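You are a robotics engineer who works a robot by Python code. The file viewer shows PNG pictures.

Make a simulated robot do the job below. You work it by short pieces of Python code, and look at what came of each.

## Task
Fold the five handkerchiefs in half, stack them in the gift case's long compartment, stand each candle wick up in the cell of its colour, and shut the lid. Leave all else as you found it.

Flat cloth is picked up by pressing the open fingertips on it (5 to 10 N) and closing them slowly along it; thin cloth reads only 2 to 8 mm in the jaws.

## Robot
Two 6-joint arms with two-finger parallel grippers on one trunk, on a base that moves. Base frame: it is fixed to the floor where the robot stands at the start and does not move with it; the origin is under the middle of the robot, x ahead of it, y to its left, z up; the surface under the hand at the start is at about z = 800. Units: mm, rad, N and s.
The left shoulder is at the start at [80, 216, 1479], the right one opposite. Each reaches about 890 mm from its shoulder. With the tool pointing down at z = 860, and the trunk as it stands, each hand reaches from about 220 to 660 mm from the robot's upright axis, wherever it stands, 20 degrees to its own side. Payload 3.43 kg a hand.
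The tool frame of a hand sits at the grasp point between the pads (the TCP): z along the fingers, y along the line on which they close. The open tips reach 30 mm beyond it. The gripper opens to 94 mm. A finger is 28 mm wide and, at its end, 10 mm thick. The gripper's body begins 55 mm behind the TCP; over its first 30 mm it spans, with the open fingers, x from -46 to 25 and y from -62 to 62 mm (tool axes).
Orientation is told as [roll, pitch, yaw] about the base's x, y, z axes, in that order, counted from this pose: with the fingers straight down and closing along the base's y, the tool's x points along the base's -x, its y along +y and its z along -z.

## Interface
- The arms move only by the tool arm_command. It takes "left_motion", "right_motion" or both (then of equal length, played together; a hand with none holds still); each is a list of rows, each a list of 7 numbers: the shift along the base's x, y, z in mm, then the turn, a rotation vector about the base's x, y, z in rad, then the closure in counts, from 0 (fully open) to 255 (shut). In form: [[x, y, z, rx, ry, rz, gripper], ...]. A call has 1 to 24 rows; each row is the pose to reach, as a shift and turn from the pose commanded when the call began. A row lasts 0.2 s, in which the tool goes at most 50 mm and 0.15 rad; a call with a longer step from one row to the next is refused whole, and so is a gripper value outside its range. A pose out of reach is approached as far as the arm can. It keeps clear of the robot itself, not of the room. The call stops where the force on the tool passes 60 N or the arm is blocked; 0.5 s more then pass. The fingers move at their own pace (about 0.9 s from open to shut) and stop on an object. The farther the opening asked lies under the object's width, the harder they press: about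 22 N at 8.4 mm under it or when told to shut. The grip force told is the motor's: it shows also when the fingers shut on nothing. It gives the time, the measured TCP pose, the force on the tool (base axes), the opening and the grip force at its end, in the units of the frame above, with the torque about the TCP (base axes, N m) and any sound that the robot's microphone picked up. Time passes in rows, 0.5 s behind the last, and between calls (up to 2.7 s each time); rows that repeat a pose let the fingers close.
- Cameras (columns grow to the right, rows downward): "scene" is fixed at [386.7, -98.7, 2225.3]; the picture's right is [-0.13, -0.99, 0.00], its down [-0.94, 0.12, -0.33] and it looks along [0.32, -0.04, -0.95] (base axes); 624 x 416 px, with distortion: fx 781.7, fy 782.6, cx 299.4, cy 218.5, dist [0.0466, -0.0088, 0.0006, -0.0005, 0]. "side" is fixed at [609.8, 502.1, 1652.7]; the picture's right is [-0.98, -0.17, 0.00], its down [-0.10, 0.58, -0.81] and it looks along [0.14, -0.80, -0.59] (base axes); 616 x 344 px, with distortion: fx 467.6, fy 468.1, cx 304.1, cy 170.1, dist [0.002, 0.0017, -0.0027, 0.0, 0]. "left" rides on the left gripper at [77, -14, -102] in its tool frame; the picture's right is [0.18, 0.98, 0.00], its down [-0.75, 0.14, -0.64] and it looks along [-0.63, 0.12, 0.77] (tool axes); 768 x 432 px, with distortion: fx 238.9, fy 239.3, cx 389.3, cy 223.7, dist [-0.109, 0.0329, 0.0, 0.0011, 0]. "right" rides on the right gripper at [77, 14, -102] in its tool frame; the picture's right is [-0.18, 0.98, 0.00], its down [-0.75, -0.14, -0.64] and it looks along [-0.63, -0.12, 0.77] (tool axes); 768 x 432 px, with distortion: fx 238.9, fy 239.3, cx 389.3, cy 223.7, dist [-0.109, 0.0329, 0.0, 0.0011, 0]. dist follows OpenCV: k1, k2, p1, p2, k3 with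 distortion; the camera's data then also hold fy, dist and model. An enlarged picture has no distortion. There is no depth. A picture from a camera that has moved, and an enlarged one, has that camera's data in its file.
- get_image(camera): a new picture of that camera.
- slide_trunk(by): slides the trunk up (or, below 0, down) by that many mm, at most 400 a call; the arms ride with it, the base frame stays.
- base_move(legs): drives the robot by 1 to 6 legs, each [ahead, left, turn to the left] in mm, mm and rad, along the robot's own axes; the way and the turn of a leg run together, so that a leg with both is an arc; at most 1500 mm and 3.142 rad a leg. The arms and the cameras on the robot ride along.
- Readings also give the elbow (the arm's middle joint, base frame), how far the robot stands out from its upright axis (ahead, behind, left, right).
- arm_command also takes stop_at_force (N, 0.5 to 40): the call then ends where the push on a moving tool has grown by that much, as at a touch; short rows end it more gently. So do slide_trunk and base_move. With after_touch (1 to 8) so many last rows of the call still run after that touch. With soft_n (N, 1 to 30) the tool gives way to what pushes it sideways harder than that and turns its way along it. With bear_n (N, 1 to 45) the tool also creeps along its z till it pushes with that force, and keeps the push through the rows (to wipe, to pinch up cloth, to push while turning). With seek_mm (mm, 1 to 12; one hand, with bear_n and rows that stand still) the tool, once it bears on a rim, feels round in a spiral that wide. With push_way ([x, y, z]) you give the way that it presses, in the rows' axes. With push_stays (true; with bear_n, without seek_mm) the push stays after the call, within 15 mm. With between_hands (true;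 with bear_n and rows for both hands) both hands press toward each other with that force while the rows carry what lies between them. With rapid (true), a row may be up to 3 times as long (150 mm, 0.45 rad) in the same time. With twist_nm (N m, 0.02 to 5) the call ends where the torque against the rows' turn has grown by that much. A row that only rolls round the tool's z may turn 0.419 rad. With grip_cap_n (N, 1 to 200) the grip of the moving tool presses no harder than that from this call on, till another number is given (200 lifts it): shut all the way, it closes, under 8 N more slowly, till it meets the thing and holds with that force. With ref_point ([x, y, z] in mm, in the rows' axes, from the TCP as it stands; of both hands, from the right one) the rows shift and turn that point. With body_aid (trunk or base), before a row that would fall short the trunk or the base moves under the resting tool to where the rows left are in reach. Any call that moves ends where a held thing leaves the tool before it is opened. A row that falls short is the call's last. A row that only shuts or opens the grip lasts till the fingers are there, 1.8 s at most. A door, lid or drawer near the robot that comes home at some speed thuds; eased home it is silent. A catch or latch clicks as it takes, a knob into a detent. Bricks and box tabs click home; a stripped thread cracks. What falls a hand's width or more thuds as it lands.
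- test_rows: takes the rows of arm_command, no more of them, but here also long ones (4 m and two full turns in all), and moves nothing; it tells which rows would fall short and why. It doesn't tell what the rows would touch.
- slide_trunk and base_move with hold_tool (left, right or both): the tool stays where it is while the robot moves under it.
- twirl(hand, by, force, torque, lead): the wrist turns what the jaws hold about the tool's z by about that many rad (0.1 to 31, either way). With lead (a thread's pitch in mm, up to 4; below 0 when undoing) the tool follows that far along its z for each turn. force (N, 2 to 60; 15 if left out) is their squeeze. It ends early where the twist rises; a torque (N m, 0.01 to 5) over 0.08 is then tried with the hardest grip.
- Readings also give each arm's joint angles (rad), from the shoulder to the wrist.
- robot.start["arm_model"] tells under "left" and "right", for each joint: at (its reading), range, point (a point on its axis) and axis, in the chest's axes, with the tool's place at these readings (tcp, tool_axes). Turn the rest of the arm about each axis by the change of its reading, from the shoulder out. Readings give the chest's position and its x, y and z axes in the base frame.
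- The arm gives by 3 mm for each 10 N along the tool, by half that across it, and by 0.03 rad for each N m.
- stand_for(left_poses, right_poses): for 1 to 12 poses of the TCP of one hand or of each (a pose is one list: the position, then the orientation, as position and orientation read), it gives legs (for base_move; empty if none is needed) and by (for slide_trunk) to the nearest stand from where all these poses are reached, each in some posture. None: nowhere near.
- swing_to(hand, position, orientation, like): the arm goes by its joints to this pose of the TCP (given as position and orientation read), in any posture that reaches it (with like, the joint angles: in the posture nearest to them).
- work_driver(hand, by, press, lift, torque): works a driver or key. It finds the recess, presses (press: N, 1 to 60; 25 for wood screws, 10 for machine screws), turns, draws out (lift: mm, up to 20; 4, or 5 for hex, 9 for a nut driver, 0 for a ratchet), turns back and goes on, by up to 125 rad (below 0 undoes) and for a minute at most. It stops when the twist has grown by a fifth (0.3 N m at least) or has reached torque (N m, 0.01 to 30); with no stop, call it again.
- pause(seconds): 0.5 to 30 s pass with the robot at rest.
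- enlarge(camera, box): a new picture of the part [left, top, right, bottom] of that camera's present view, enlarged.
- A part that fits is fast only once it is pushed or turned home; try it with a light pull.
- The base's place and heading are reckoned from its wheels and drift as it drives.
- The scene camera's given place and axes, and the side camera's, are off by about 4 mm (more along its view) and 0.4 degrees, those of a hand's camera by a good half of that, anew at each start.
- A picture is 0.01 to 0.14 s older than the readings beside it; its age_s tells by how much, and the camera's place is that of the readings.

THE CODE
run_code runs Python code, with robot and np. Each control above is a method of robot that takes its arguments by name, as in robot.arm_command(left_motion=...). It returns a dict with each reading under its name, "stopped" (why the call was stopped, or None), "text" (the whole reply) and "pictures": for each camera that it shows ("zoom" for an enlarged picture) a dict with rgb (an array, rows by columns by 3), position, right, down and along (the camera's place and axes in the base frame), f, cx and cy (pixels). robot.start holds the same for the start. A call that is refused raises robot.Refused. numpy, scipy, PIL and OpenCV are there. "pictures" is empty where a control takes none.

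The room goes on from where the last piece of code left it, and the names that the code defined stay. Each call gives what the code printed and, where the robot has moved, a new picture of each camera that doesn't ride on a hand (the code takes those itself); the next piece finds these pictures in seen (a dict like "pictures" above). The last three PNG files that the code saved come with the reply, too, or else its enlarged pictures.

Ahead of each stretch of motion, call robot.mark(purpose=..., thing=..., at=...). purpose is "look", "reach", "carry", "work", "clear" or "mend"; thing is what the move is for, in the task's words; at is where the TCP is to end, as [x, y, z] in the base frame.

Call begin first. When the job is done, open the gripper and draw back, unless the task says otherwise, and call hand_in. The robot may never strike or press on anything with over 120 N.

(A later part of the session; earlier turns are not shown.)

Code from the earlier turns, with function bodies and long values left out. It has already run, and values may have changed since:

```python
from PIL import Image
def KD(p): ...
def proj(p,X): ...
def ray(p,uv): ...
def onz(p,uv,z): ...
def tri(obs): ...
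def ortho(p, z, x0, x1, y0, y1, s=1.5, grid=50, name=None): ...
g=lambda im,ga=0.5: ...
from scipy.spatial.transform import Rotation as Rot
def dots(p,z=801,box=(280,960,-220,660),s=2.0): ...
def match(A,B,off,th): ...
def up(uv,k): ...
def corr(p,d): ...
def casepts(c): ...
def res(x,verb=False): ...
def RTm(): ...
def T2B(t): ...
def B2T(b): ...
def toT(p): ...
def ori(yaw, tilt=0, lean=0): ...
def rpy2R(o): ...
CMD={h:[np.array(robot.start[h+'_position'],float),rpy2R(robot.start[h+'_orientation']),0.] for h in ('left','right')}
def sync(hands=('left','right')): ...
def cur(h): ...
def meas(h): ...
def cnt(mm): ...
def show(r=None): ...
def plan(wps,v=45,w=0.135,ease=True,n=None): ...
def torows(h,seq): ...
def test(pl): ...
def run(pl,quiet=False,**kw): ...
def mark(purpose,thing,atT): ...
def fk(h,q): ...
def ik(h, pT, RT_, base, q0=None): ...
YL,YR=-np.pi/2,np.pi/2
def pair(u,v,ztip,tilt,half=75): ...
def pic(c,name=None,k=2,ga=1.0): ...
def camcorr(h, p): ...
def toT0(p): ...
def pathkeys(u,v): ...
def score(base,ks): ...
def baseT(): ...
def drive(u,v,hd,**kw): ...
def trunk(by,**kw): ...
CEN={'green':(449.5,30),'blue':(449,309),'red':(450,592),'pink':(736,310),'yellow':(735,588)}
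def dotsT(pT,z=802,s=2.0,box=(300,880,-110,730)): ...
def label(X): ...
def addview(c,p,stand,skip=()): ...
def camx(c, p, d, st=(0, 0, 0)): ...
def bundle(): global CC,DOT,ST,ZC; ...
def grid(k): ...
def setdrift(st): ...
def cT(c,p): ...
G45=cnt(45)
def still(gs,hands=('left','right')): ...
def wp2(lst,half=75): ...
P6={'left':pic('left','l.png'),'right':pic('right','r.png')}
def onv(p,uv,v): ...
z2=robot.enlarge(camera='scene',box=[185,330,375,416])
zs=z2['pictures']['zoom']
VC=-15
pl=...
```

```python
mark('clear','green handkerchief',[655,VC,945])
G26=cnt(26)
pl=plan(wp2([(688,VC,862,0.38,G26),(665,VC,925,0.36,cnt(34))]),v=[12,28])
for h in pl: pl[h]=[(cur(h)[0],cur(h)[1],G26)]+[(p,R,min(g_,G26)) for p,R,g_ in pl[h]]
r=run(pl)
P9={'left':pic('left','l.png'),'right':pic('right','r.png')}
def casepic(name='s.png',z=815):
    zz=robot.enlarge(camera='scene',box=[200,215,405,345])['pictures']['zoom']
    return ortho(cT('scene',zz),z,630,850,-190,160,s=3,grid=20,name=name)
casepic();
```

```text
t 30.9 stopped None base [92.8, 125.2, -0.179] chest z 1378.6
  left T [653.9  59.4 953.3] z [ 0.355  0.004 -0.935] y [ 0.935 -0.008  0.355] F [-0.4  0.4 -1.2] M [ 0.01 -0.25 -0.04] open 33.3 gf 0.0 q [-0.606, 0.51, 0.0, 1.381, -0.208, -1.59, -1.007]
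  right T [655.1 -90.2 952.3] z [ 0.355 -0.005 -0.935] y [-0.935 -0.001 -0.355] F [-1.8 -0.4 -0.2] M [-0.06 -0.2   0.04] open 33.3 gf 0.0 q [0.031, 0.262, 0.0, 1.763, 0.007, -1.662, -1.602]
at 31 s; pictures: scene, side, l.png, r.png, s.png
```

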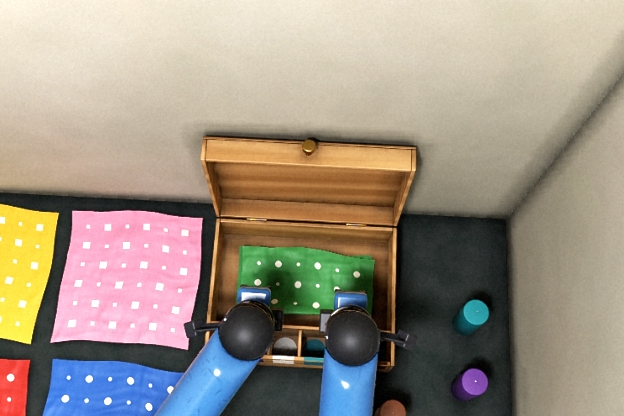

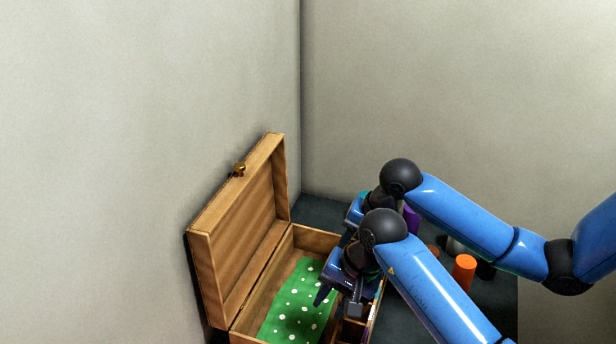

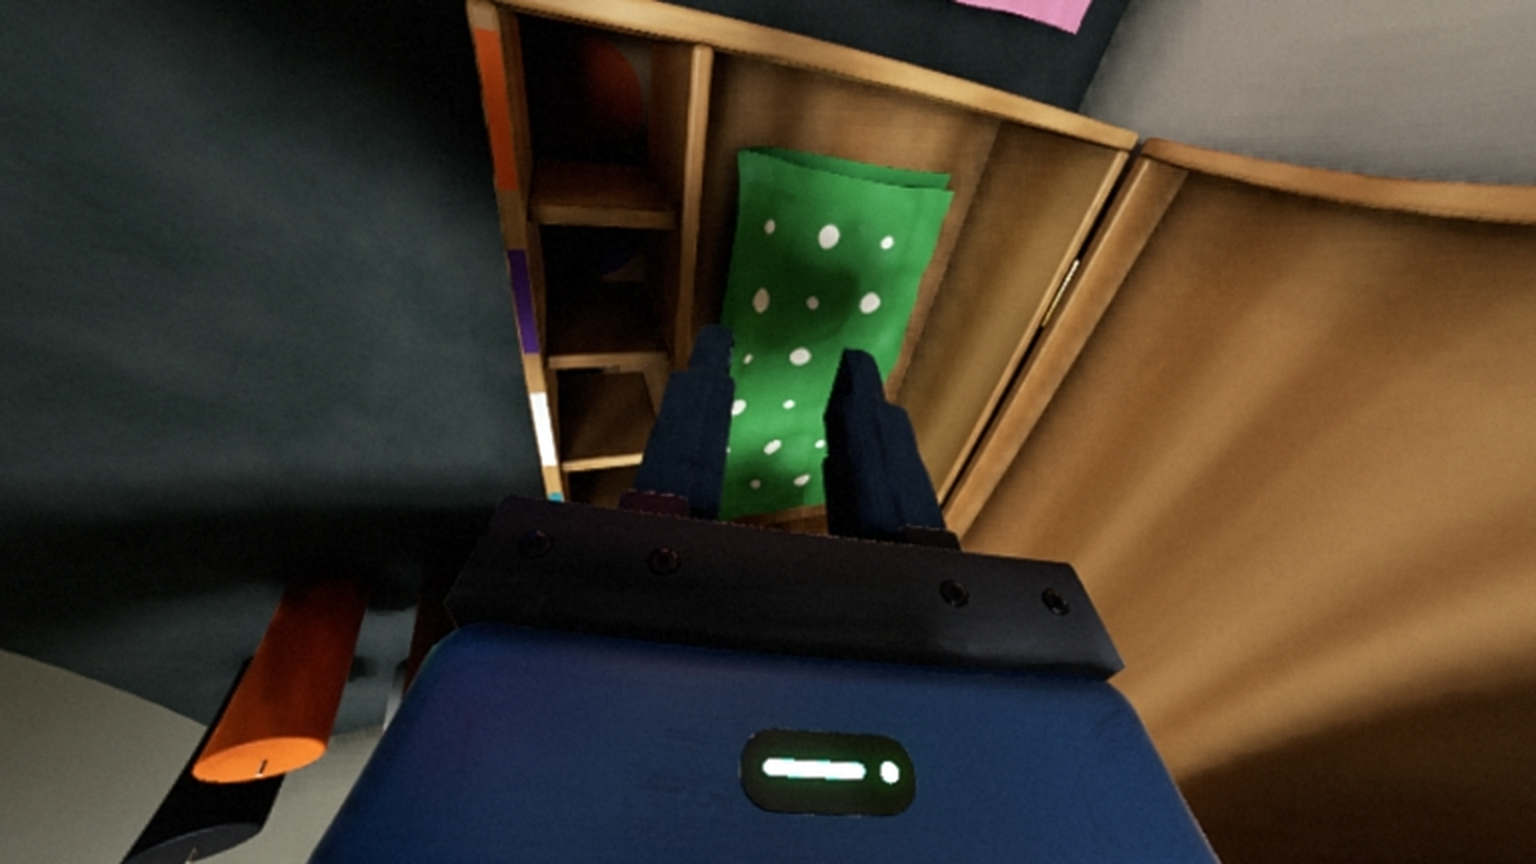

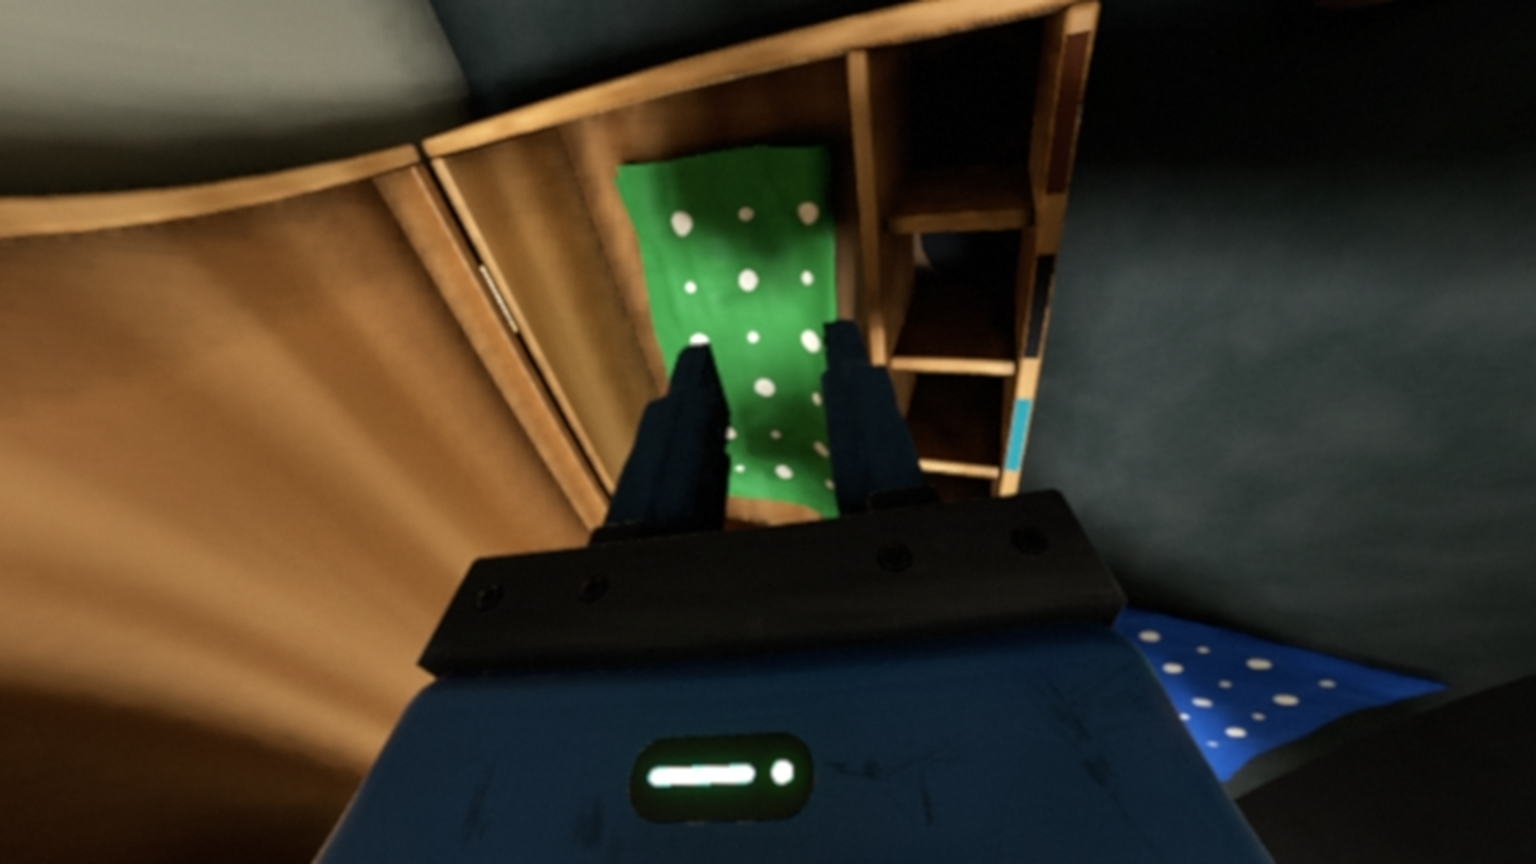

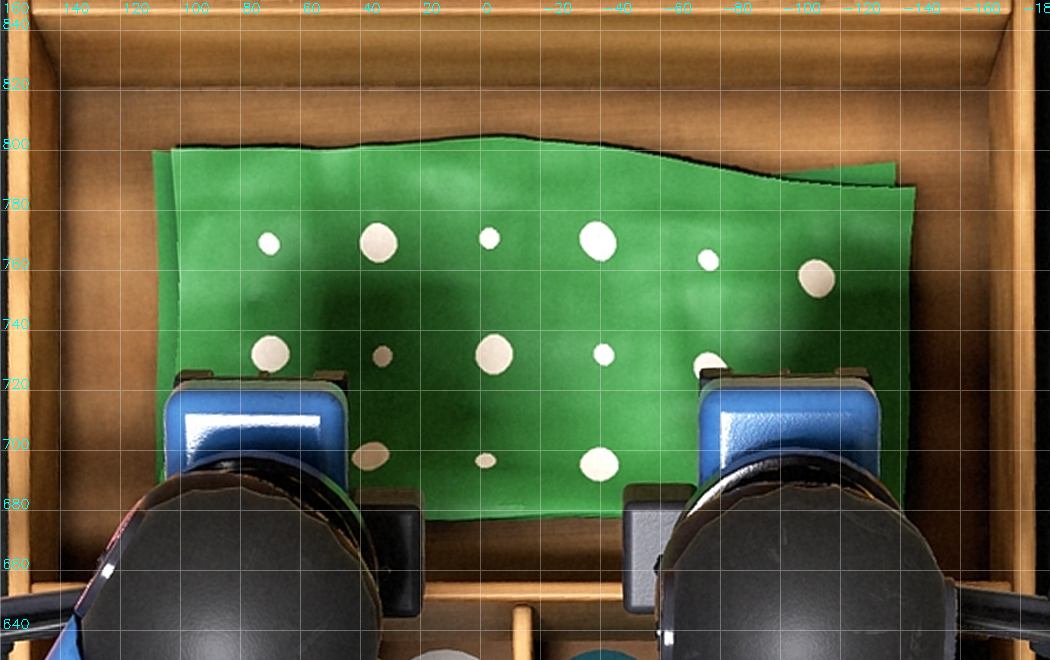

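```python
def fitcloth(k):
    G=grid(k); I,J=np.nonzero(np.isfinite(G[...,0])); A=np.c_[(I-2.5)*37.7,(J-2.5)*37.7]; B=G[I,J]
    a,b=A-A.mean(0),B-B.mean(0); th=np.arctan2((a[:,0]*b[:,1]-a[:,1]*b[:,0]).sum(),(a*b).sum())
    Rm=np.array([[np.cos(th),-np.sin(th)],[np.sin(th),np.cos(th)]]); return B.mean(0)-Rm@A.mean(0),th
for k in CEN: print(k,fitcloth(k))
def pair(u,v,ztip,tilt,yaw=0,lean=0,half=75):
    o={}; Rz=Rot.from_euler('z',yaw).as_matrix()
    for h,y,sg in (('left',YL,1),('right',YR,-1)):
        R=Rz@ori(y,tilt,lean); o[h]=(np.array([u,v,ztip])+Rz@np.array([0,sg*half,0])-30*R[:,2],R)
    return o
def wp2(lst,half=75):
    o={'left':[],'right':[]}
    for e in lst:
        u,v,z,t,g_=e[:5]; d=pair(u,v,z,t,*e[5:7],half=half)
        for h in o: o[h].append((d[h][0],d[h][1],g_))
    return o
(cu,cv),th=fitcloth('blue')
pl=plan(wp2([(590,110,930,0.22,cnt(40),th/2),(480,270,890,0.05,G45,th),(cu,cv,835,0,G45,th),(cu,cv,806,0,G45,th)]),v=[42,42,35,18])
test(pl)
mark('reach','blue handkerchief',[cu,cv,832])
r=run(pl)
PA={'left':pic('left','l.png'),'right':pic('right','r.png')}
casepic();
```

```text
green (array([448.072,  29.334]), np.float64(-0.020599482839117854))
blue (array([447.5  , 308.978]), np.float64(-0.07236889279746112))
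red (array([447.849, 591.458]), np.float64(-0.003346666125029447))
pink (array([734.653, 309.177]), np.float64(-0.01864666826599561))
yellow (array([734.68 , 588.616]), np.float64(-0.06322589184580131))
14 rows: every row is in reach
t 34.0 stopped None base [92.8, 125.2, -0.179] chest z 1378.6
  left T [452.9 383.9 836.4] z [ 0.  0. -1.] y [ 0.997 -0.077  0.   ] F [-1.3 -0.   0.2] M [ 0.04 -0.33 -0.07] open 44.2 gf 0.1 q [0.093, -0.145, 0.0, 1.915, 0.0, -1.772, -1.74]
  right T [442.3 234.1 835.5] z [ 0.005 -0.002 -1.   ] y [-0.998  0.07  -0.005] F [ 0.2  0.3 -0.5] M [-0.09  0.11  0.13] open 44.2 gf 0.1 q [-0.819, 0.19, 0.0, 1.529, -0.005, -1.719, -0.684]
at 34 s; pictures: scene, side, l.png, r.png, s.png
```

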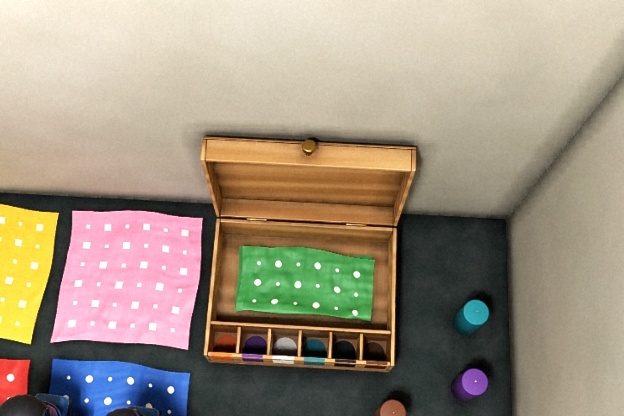

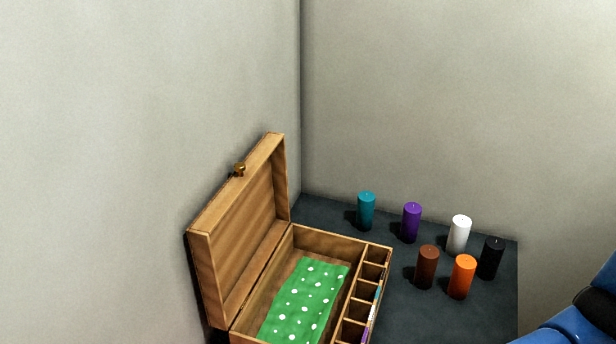

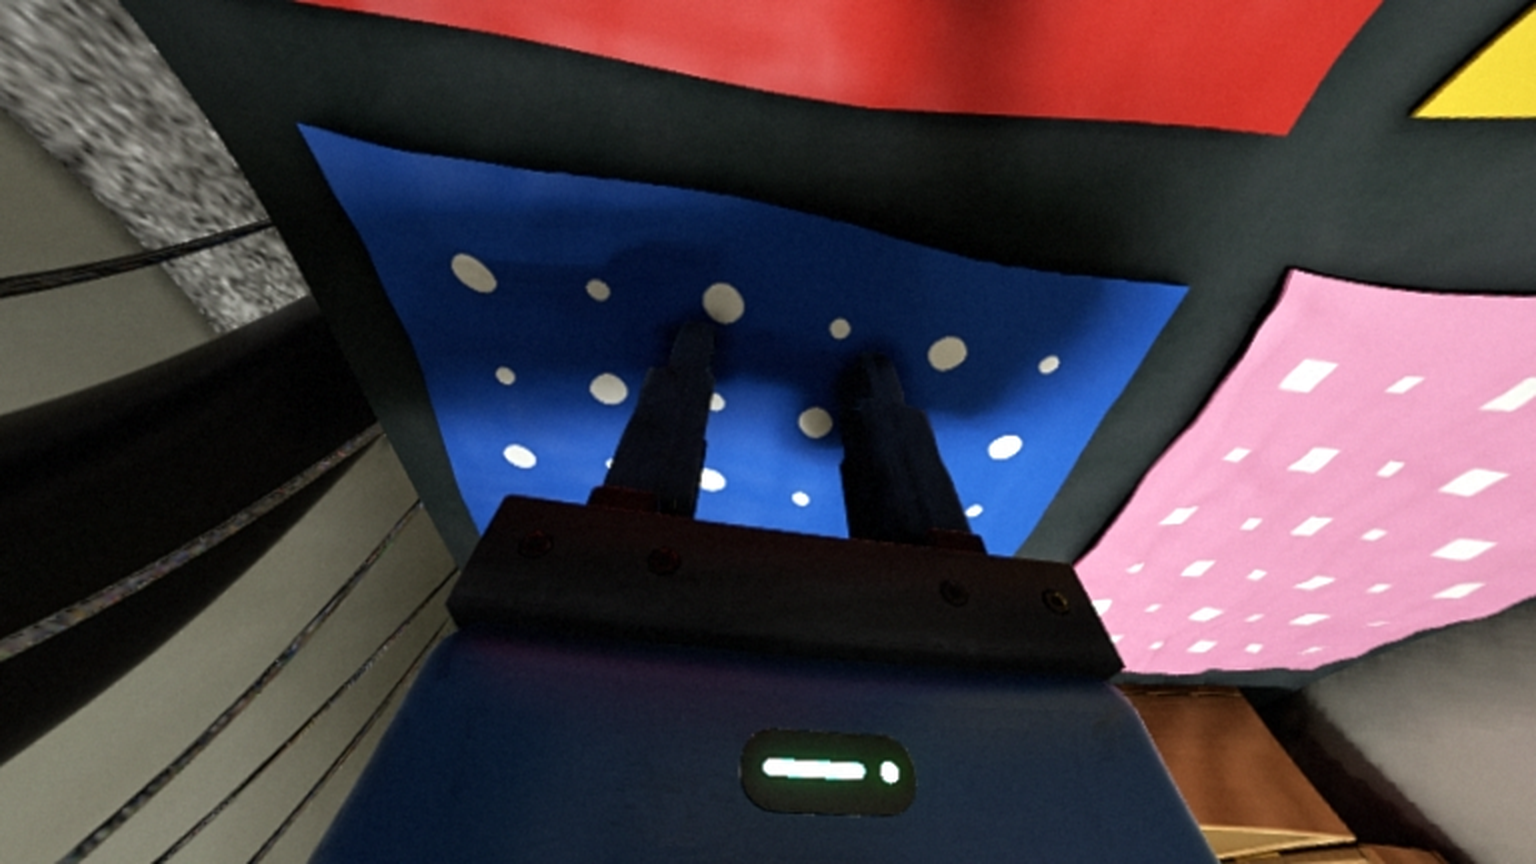

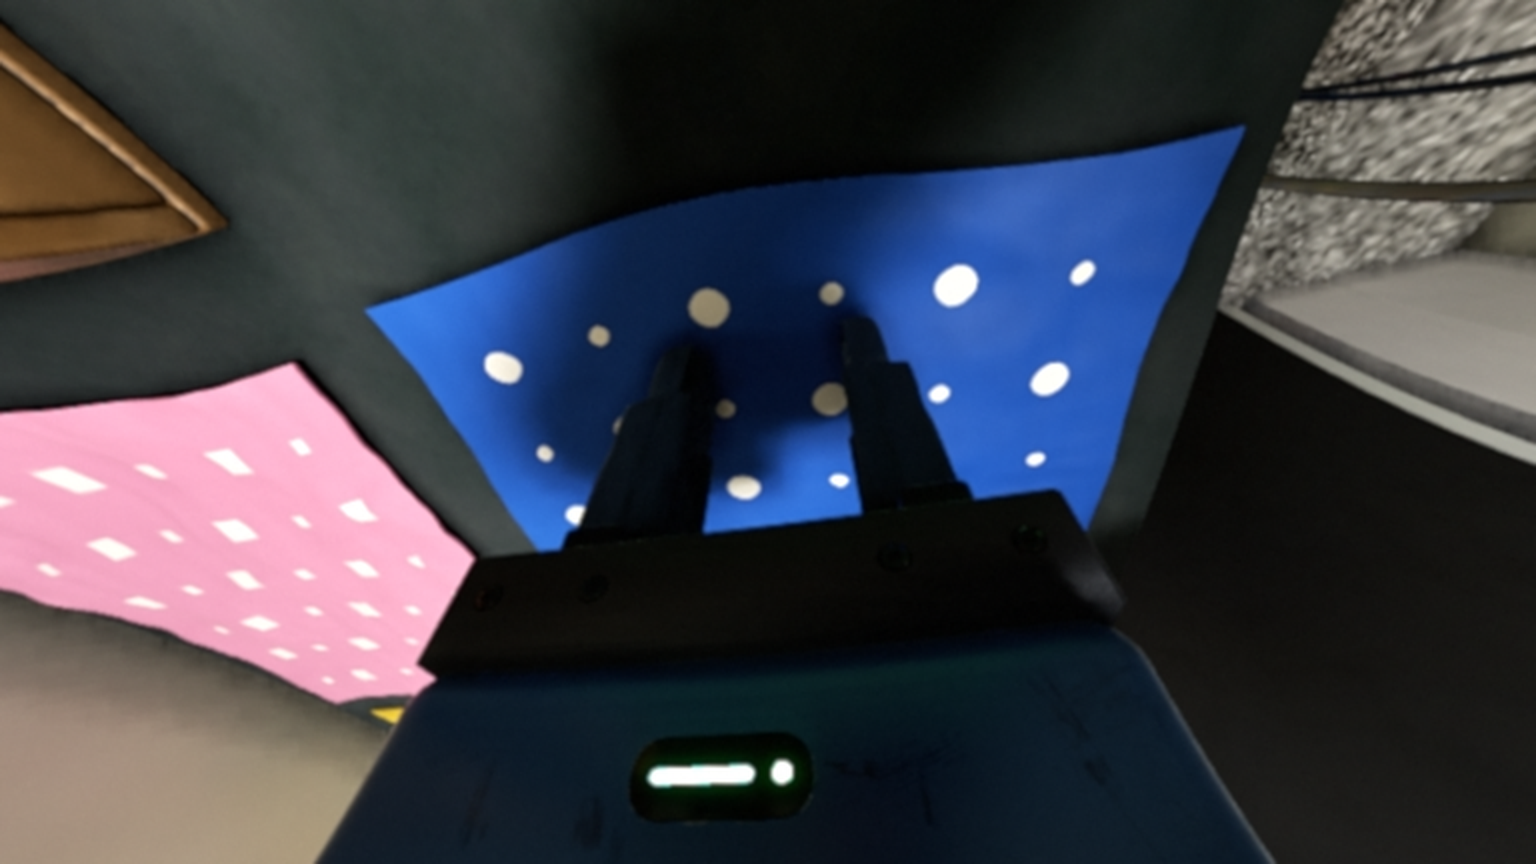

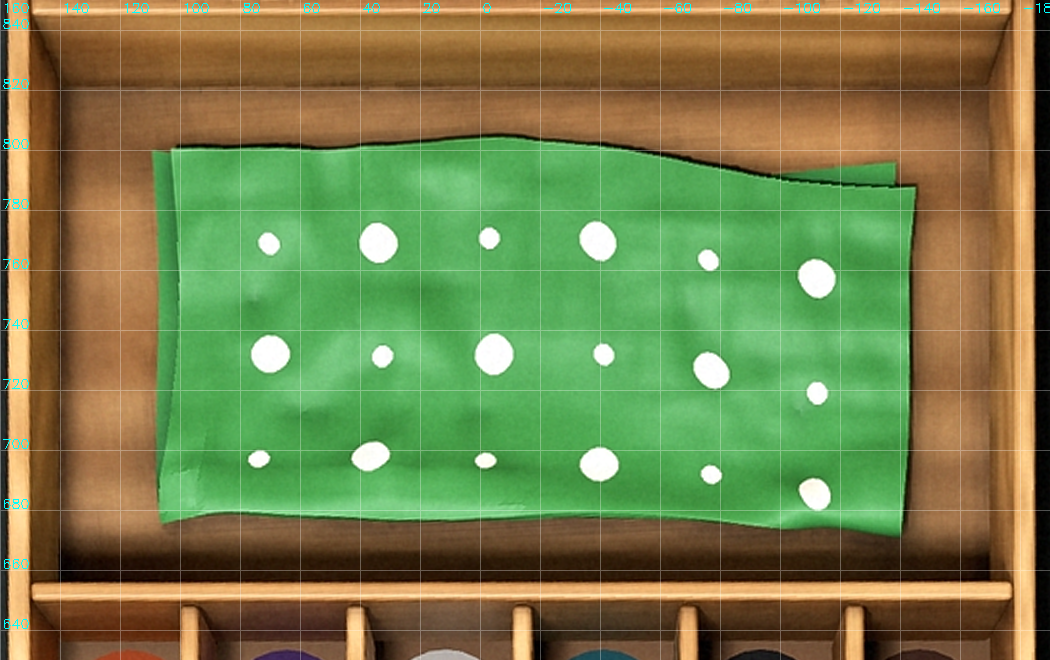

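```python
for c in ('left','right'): addview(c,PA[c],1,skip=('green',))
def pinch(name,n0=6):
    c=(cur('left')[0]+cur('right')[0])/2
    mark('work',name+' handkerchief',[c[0],c[1],831])
    gs=[G45]*n0+[cnt(w) for w in (38,31,24,17,10)]+[255,255]
    r=run(still(gs),bear_n=7)
    for h in ('left','right'):
        CMD[h][0][2]=r[h+'_position'][2]-2.5
    return r
r=pinch('blue')
PB={'left':pic('left','l.png'),'right':pic('right','r.png')}
```

```text
left 1 32
right 1 31
t 42.8 stopped None base [92.8, 125.2, -0.179] chest z 1378.6
  left T [453.6 383.4 831.2] z [ 0.003 -0.004 -1.   ] y [ 0.997 -0.077  0.003] F [ 1.8 -2.1  6.9] M [-0.05 -0.04 -0.14] open 2.6 gf 3.4 q [0.094, -0.145, 0.0, 1.897, 0.003, -1.751, -1.74]
  right T [442.1 234.7 831. ] z [ 0.002  0.002 -1.   ] y [-0.998  0.068 -0.002] F [-1.1  2.5  6.1] M [-0.14  0.14  0.14] open 2.9 gf 10.2 q [-0.817, 0.194, 0.0, 1.511, 0.0, -1.703, -0.686]
at 43 s; pictures: scene, side, l.png, r.png
```

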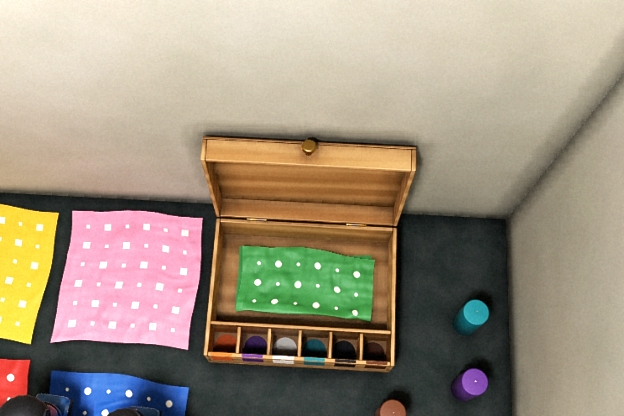

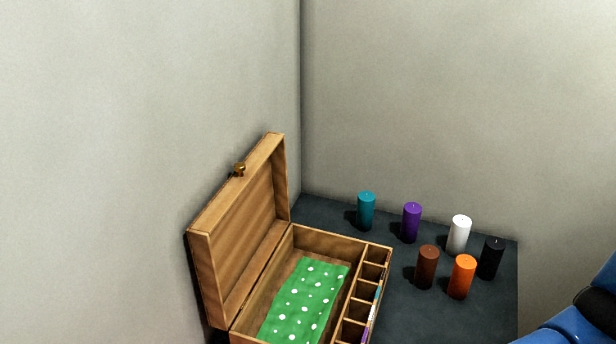

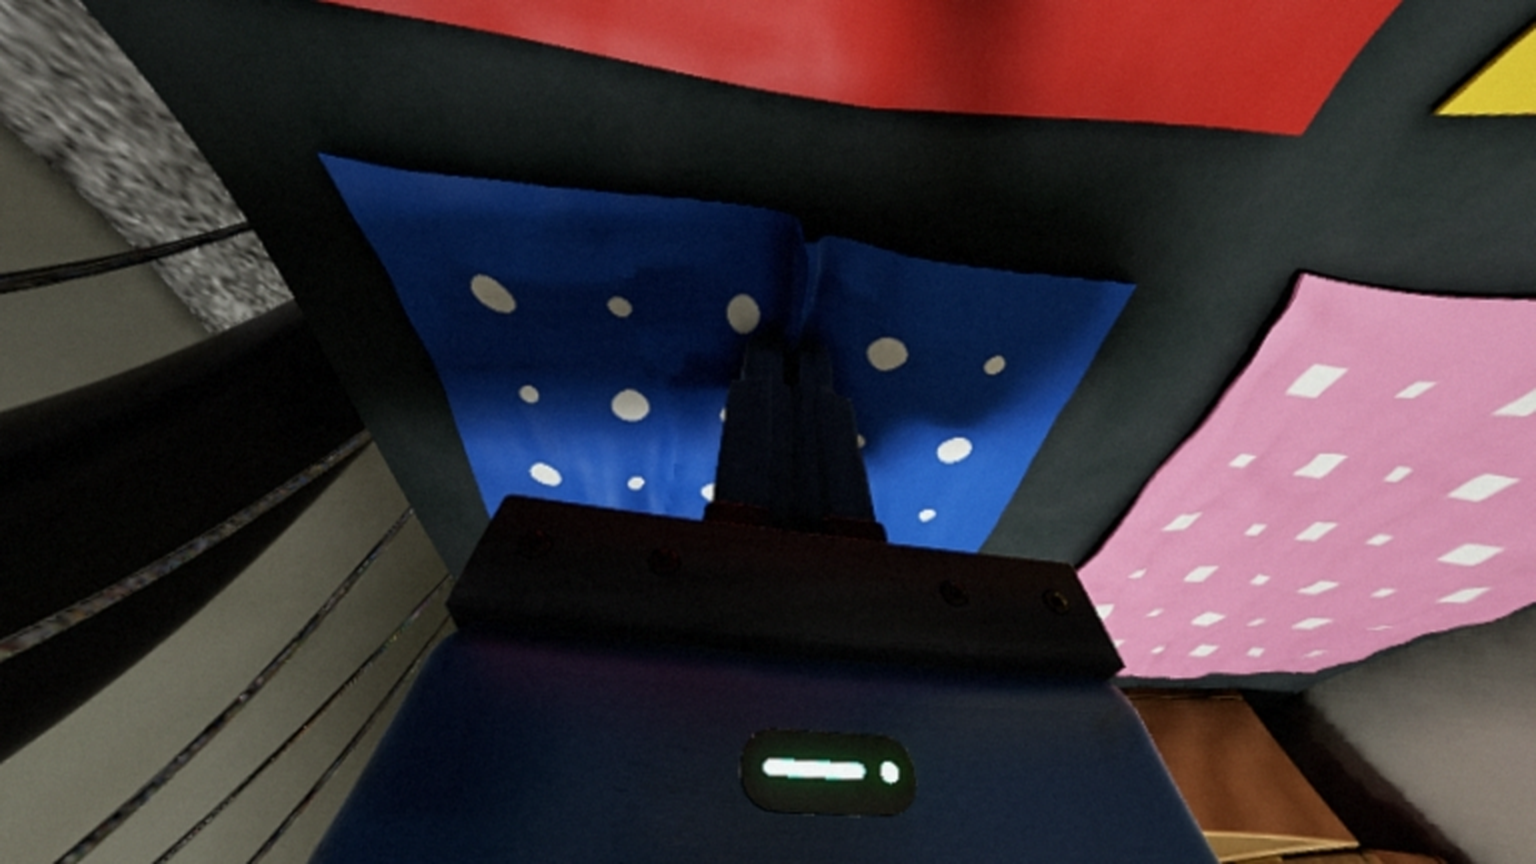

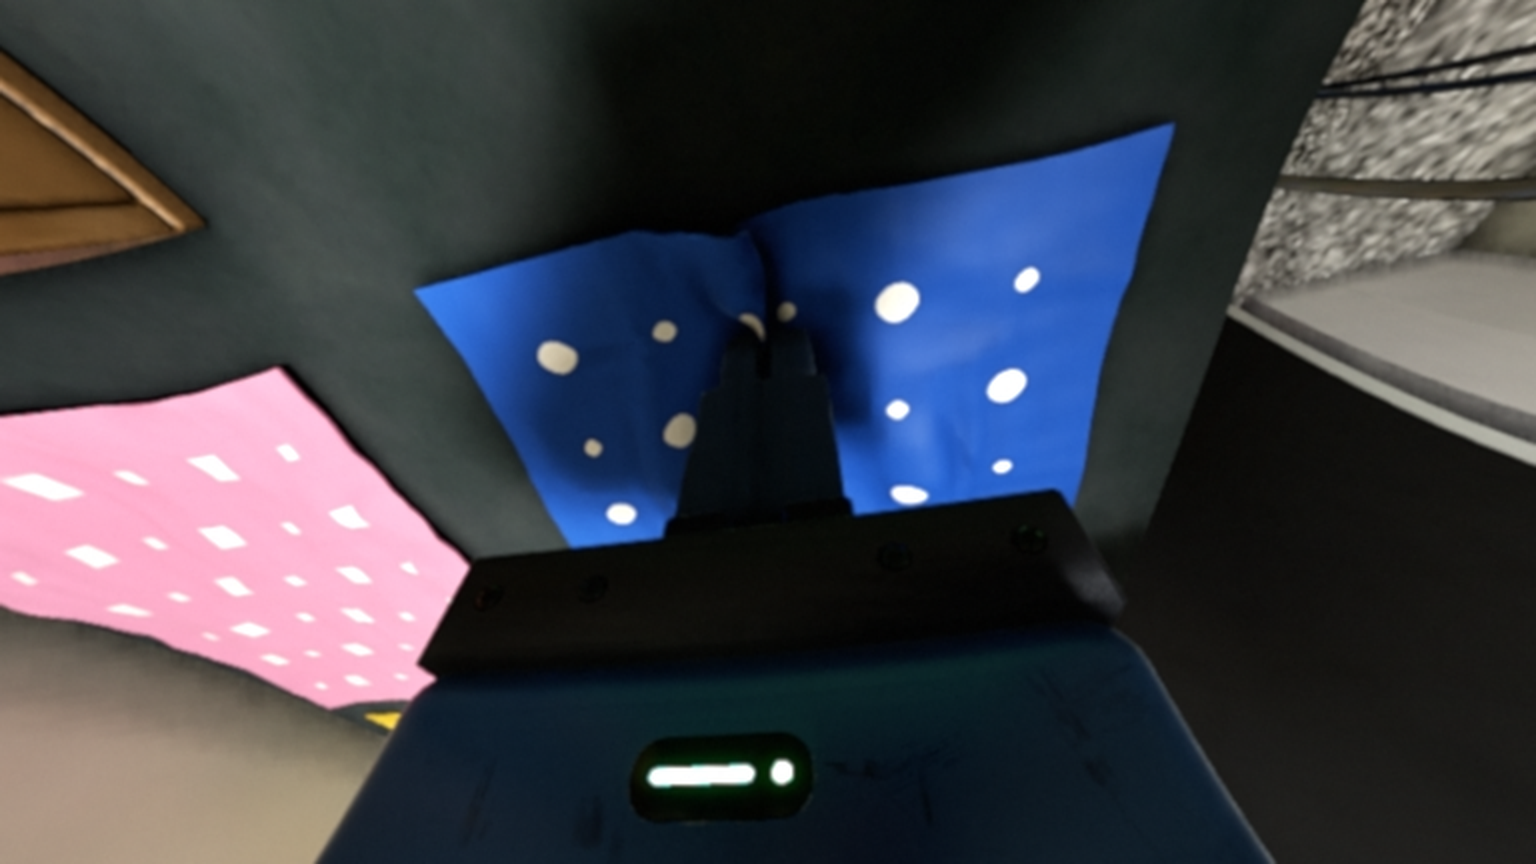

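```python
for PP,l,r_ in ((PA,[(297,123),(1190,287)],[(365,310),(1246,126)]),(PB,[(318,152),(1136,285)],[(414,291),(1174,123)])):
    print([onz(cT('left',PP['left']),up(uv,2),802.5).round(1) for uv in l],[onz(cT('right',PP['right']),up(uv,2),802.5).round(1) for uv in r_])
print(r['text'])
```

```text
[array([323.1, 443.2, 802.5]), array([575.3, 427.9, 802.5])] [array([562. , 181.8, 802.5]), array([311.2, 196.9, 802.5])]
[array([330.8, 437.7, 802.5]), array([554.3, 426.7, 802.5])] [array([537. , 181.4, 802.5]), array([332. , 191.4, 802.5])]
t: 42.8
left_position: [513.3, 295.5, 831.2]
left_orientation: [0.003, -0.004, -1.827]
left_ft_force: [1.4, -2.4, 6.9]
left_mean force: [0.97, -0.52, 6.47]
left_wrist_torque: [-0.06, -0.03, -0.14]
left_opening: 2.6
left_gripper_force: 3.4
left_joint angles: [0.094, -0.145, 0.0, 1.897, 0.003, -1.751, -1.74]
left_elbow: [196.0, 324.0, 1015.0]
right_position: [475.5, 151.2, 831.0]
right_orientation: [-0.002, -0.002, 1.323]
right_ft_force: [-0.6, 2.7, 6.1]
right_mean force: [-0.51, 1.5, 6.6]
right_wrist_torque: [-0.11, 0.16, 0.14]
right_opening: 2.9
right_gripper_force: 10.2
right_joint angles: [-0.817, 0.194, 0.0, 1.511, 0.0, -1.703, -0.686]
right_elbow: [219.0, -39.0, 1030.0]
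left joints allow a turn about the tool's z of: [1.222, -4.712]
right joints allow a turn about the tool's z of: [3.665, -2.269]
trunk travel left (down, up): [-710.0, 130.0]
robot x, y, heading: [92.8, 125.2, -0.179]
stands out: [430.0, 400.0, 370.0, 350.0]
chest position: [92.6, 124.4, 1378.6]
chest axes: [[0.9838, -0.1794, 0.0007], [0.1794, 0.9838, 0.0005], [-0.0008, -0.0003, 1.0]]
at 43 s; pictures: none, as the robot has not moved
```

```python
zl=robot.enlarge(camera='left',box=[320,70,480,210])['pictures']['zoom']
Image.fromarray(g(zl['rgb'],0.5)).resize((1536,864),Image.LANCZOS).save('a.png')
zr=robot.enlarge(camera='right',box=[300,70,460,210])['pictures']['zoom']
Image.fromarray(g(zr['rgb'],0.5)).resize((1536,864),Image.LANCZOS).save('b.png')
a=ortho(cT('left',PB['left']),802.5,300,600,280,470,s=3,grid=20); b=ortho(cT('left',PA['left']),802.5,300,600,280,470,s=3,grid=20)
Image.fromarray(g(np.hstack([b,a]),0.6)).save('c.png')
```

```text
at 43 s; pictures: a.png, b.png, c.png
```

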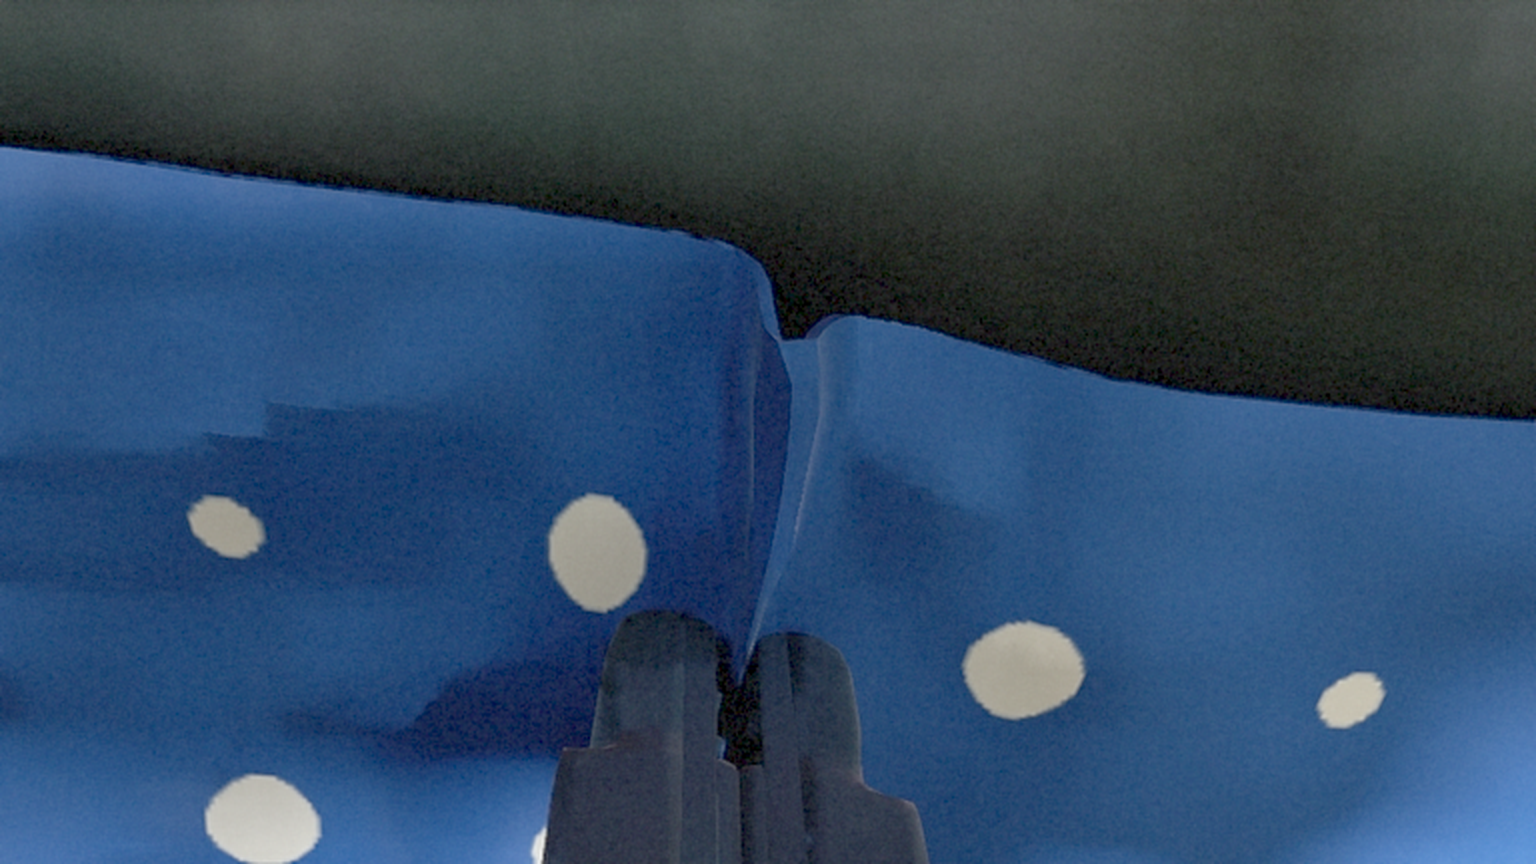

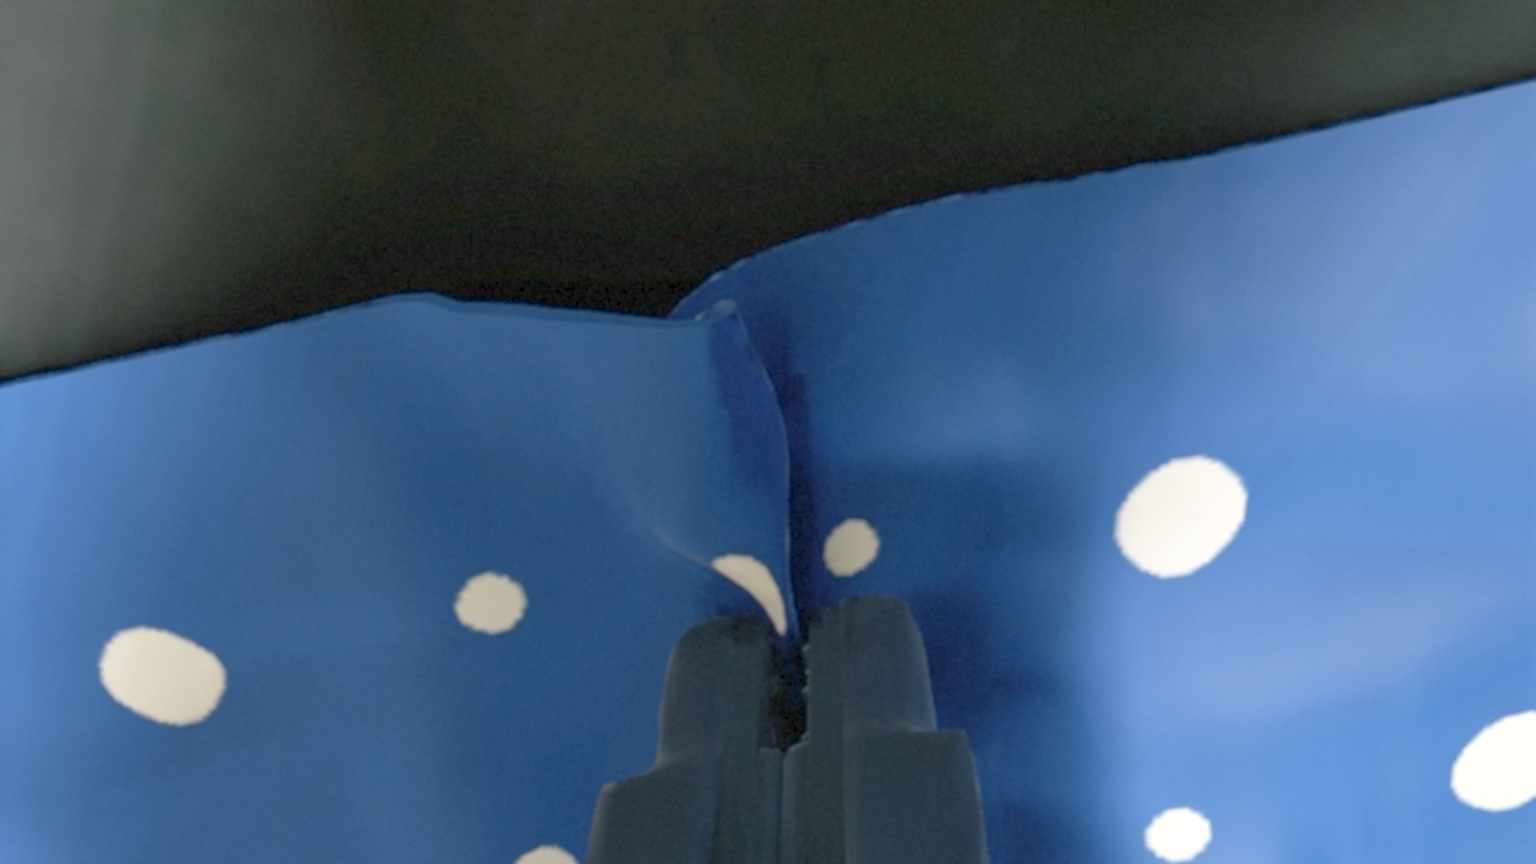

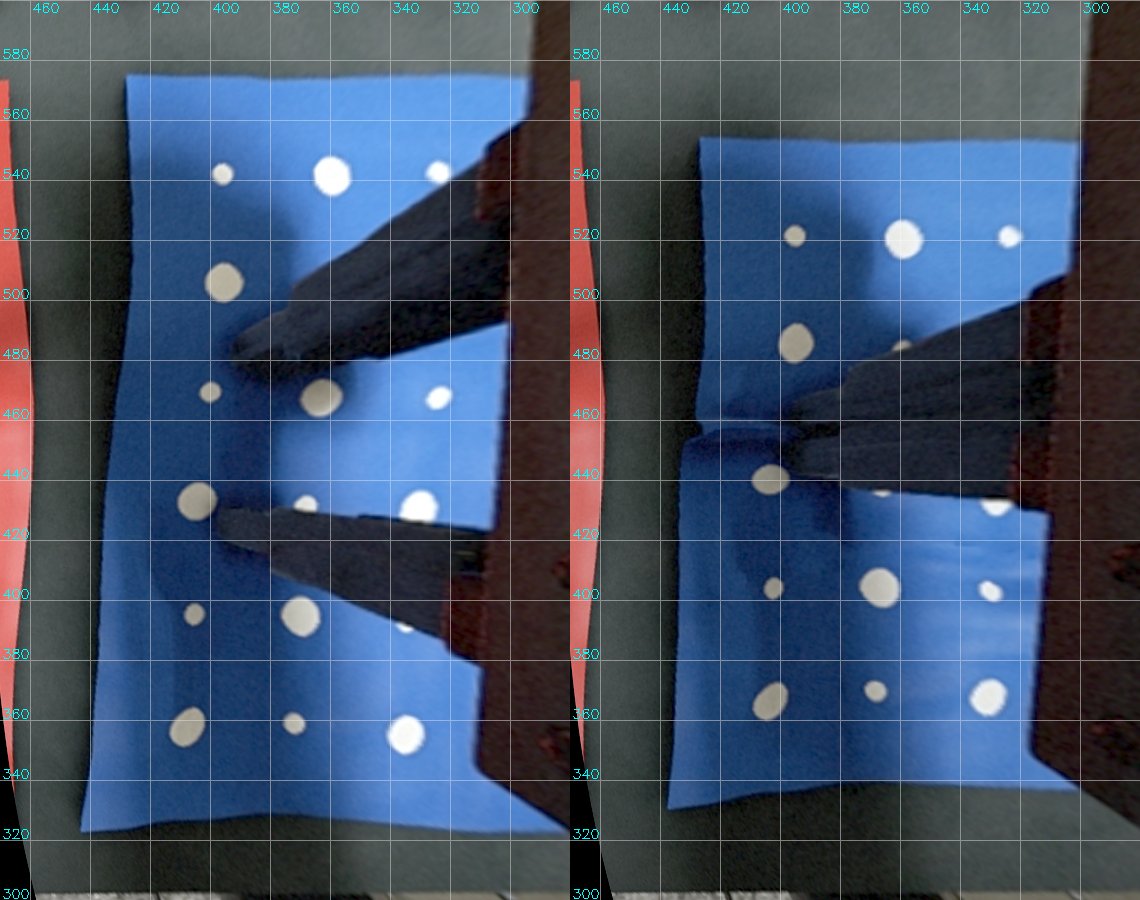

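```python
pL,RL,_=cur('left'); yv=RL[:,1]
tgt=np.array([pL[0],pL[1],835.0])-10.5*yv*np.array([1,1,0])
mark('mend','blue handkerchief',[tgt[0],tgt[1],831])
G23=cnt(23)
pl={'left':[(np.array([pL[0],pL[1],835.0]),RL,cnt(8)),((np.array([pL[0],pL[1],835.0])+tgt)/2,RL,cnt(15)),(tgt,RL,G23)]}
r=run(pl)
PC={'left':pic('left','l.png',ga=0.6)}
```

```text
t 44.3 stopped None base [92.8, 125.2, -0.179] chest z 1378.6
  left T [442.  384.3 833.8] z [ 0.     0.003 -1.   ] y [ 0.997 -0.077  0.   ] F [ 0.9  0.1 -1.7] M [-0.04  0.01 -0.18] open 20.5 gf 0.1 q [0.096, -0.175, 0.0, 1.936, -0.003, -1.759, -1.744]
  right T [442.1 234.8 830.9] z [ 0.002 -0.    -1.   ] y [-0.998  0.07  -0.002] F [-1.2  1.6  6.7] M [-0.15  0.18  0.13] open 2.9 gf 10.1 q [-0.817, 0.192, 0.0, 1.513, 0.0, -1.703, -0.686]
at 44 s; pictures: scene, side, l.png
```

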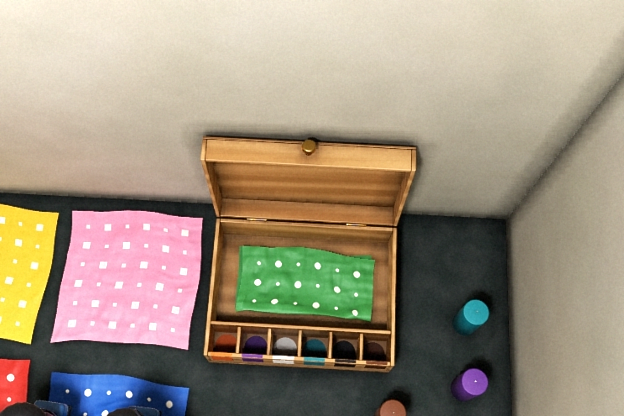

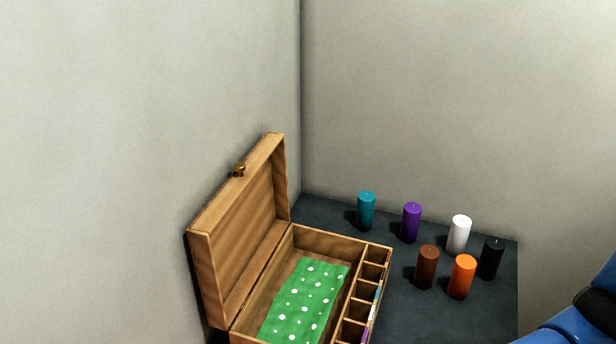

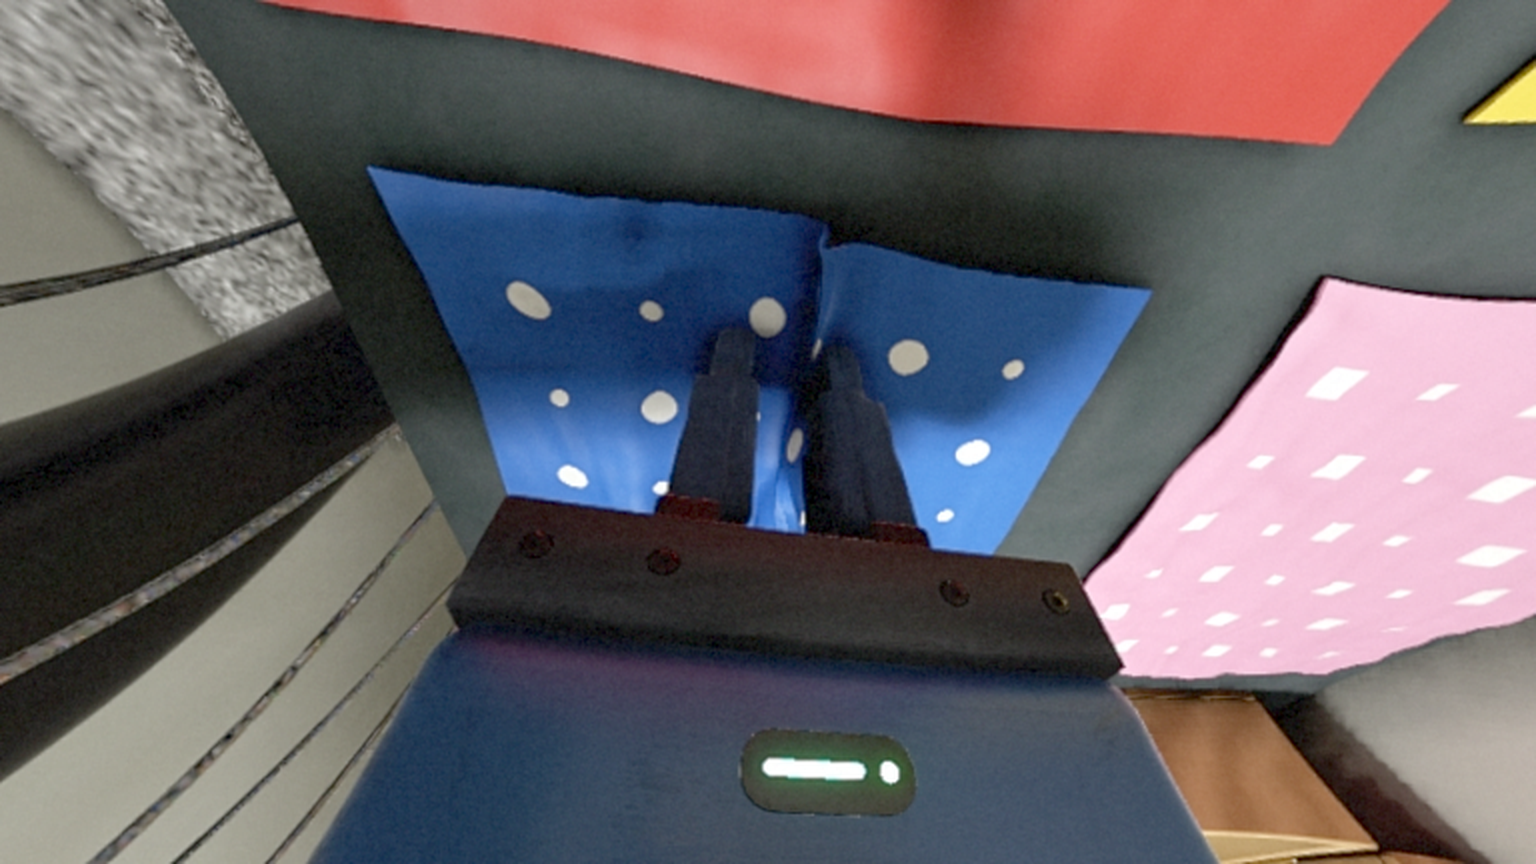

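```python
sync(['left'])
r=run(still([G23]*5+[cnt(w) for w in (17,10)]+[255,255],hands=('left',)),bear_n=8)
CMD['left'][0][2]=r['left_position'][2]-2.7
PC={'left':pic('left'),'right':pic('right')}
a=ortho(cT('left',PC['left']),802.5,300,600,280,470,s=3,grid=20); b=ortho(cT('right',PC['right']),802.5,300,600,150,340,s=3,grid=20)
Image.fromarray(g(np.hstack([a,b]),0.6)).save('c.png')
```

```text
t 51.5 stopped None base [92.8, 125.2, -0.179] chest z 1378.6
  left T [442.5 383.8 831.2] z [ 0.009 -0.001 -1.   ] y [ 0.997 -0.077  0.009] F [ 1.3 -3.   7.2] M [-0.17 -0.25 -0.05] open 2.6 gf 6.8 q [0.098, -0.178, 0.0, 1.929, 0.002, -1.744, -1.745]
  right T [442.1 234.8 831. ] z [ 0.002  0.002 -1.   ] y [-0.998  0.068 -0.002] F [-0.8  3.   6.3] M [-0.13  0.15  0.15] open 2.9 gf 10.2 q [-0.817, 0.192, 0.0, 1.511, 0.0, -1.702, -0.686]
at 52 s; pictures: scene, side, c.png
```

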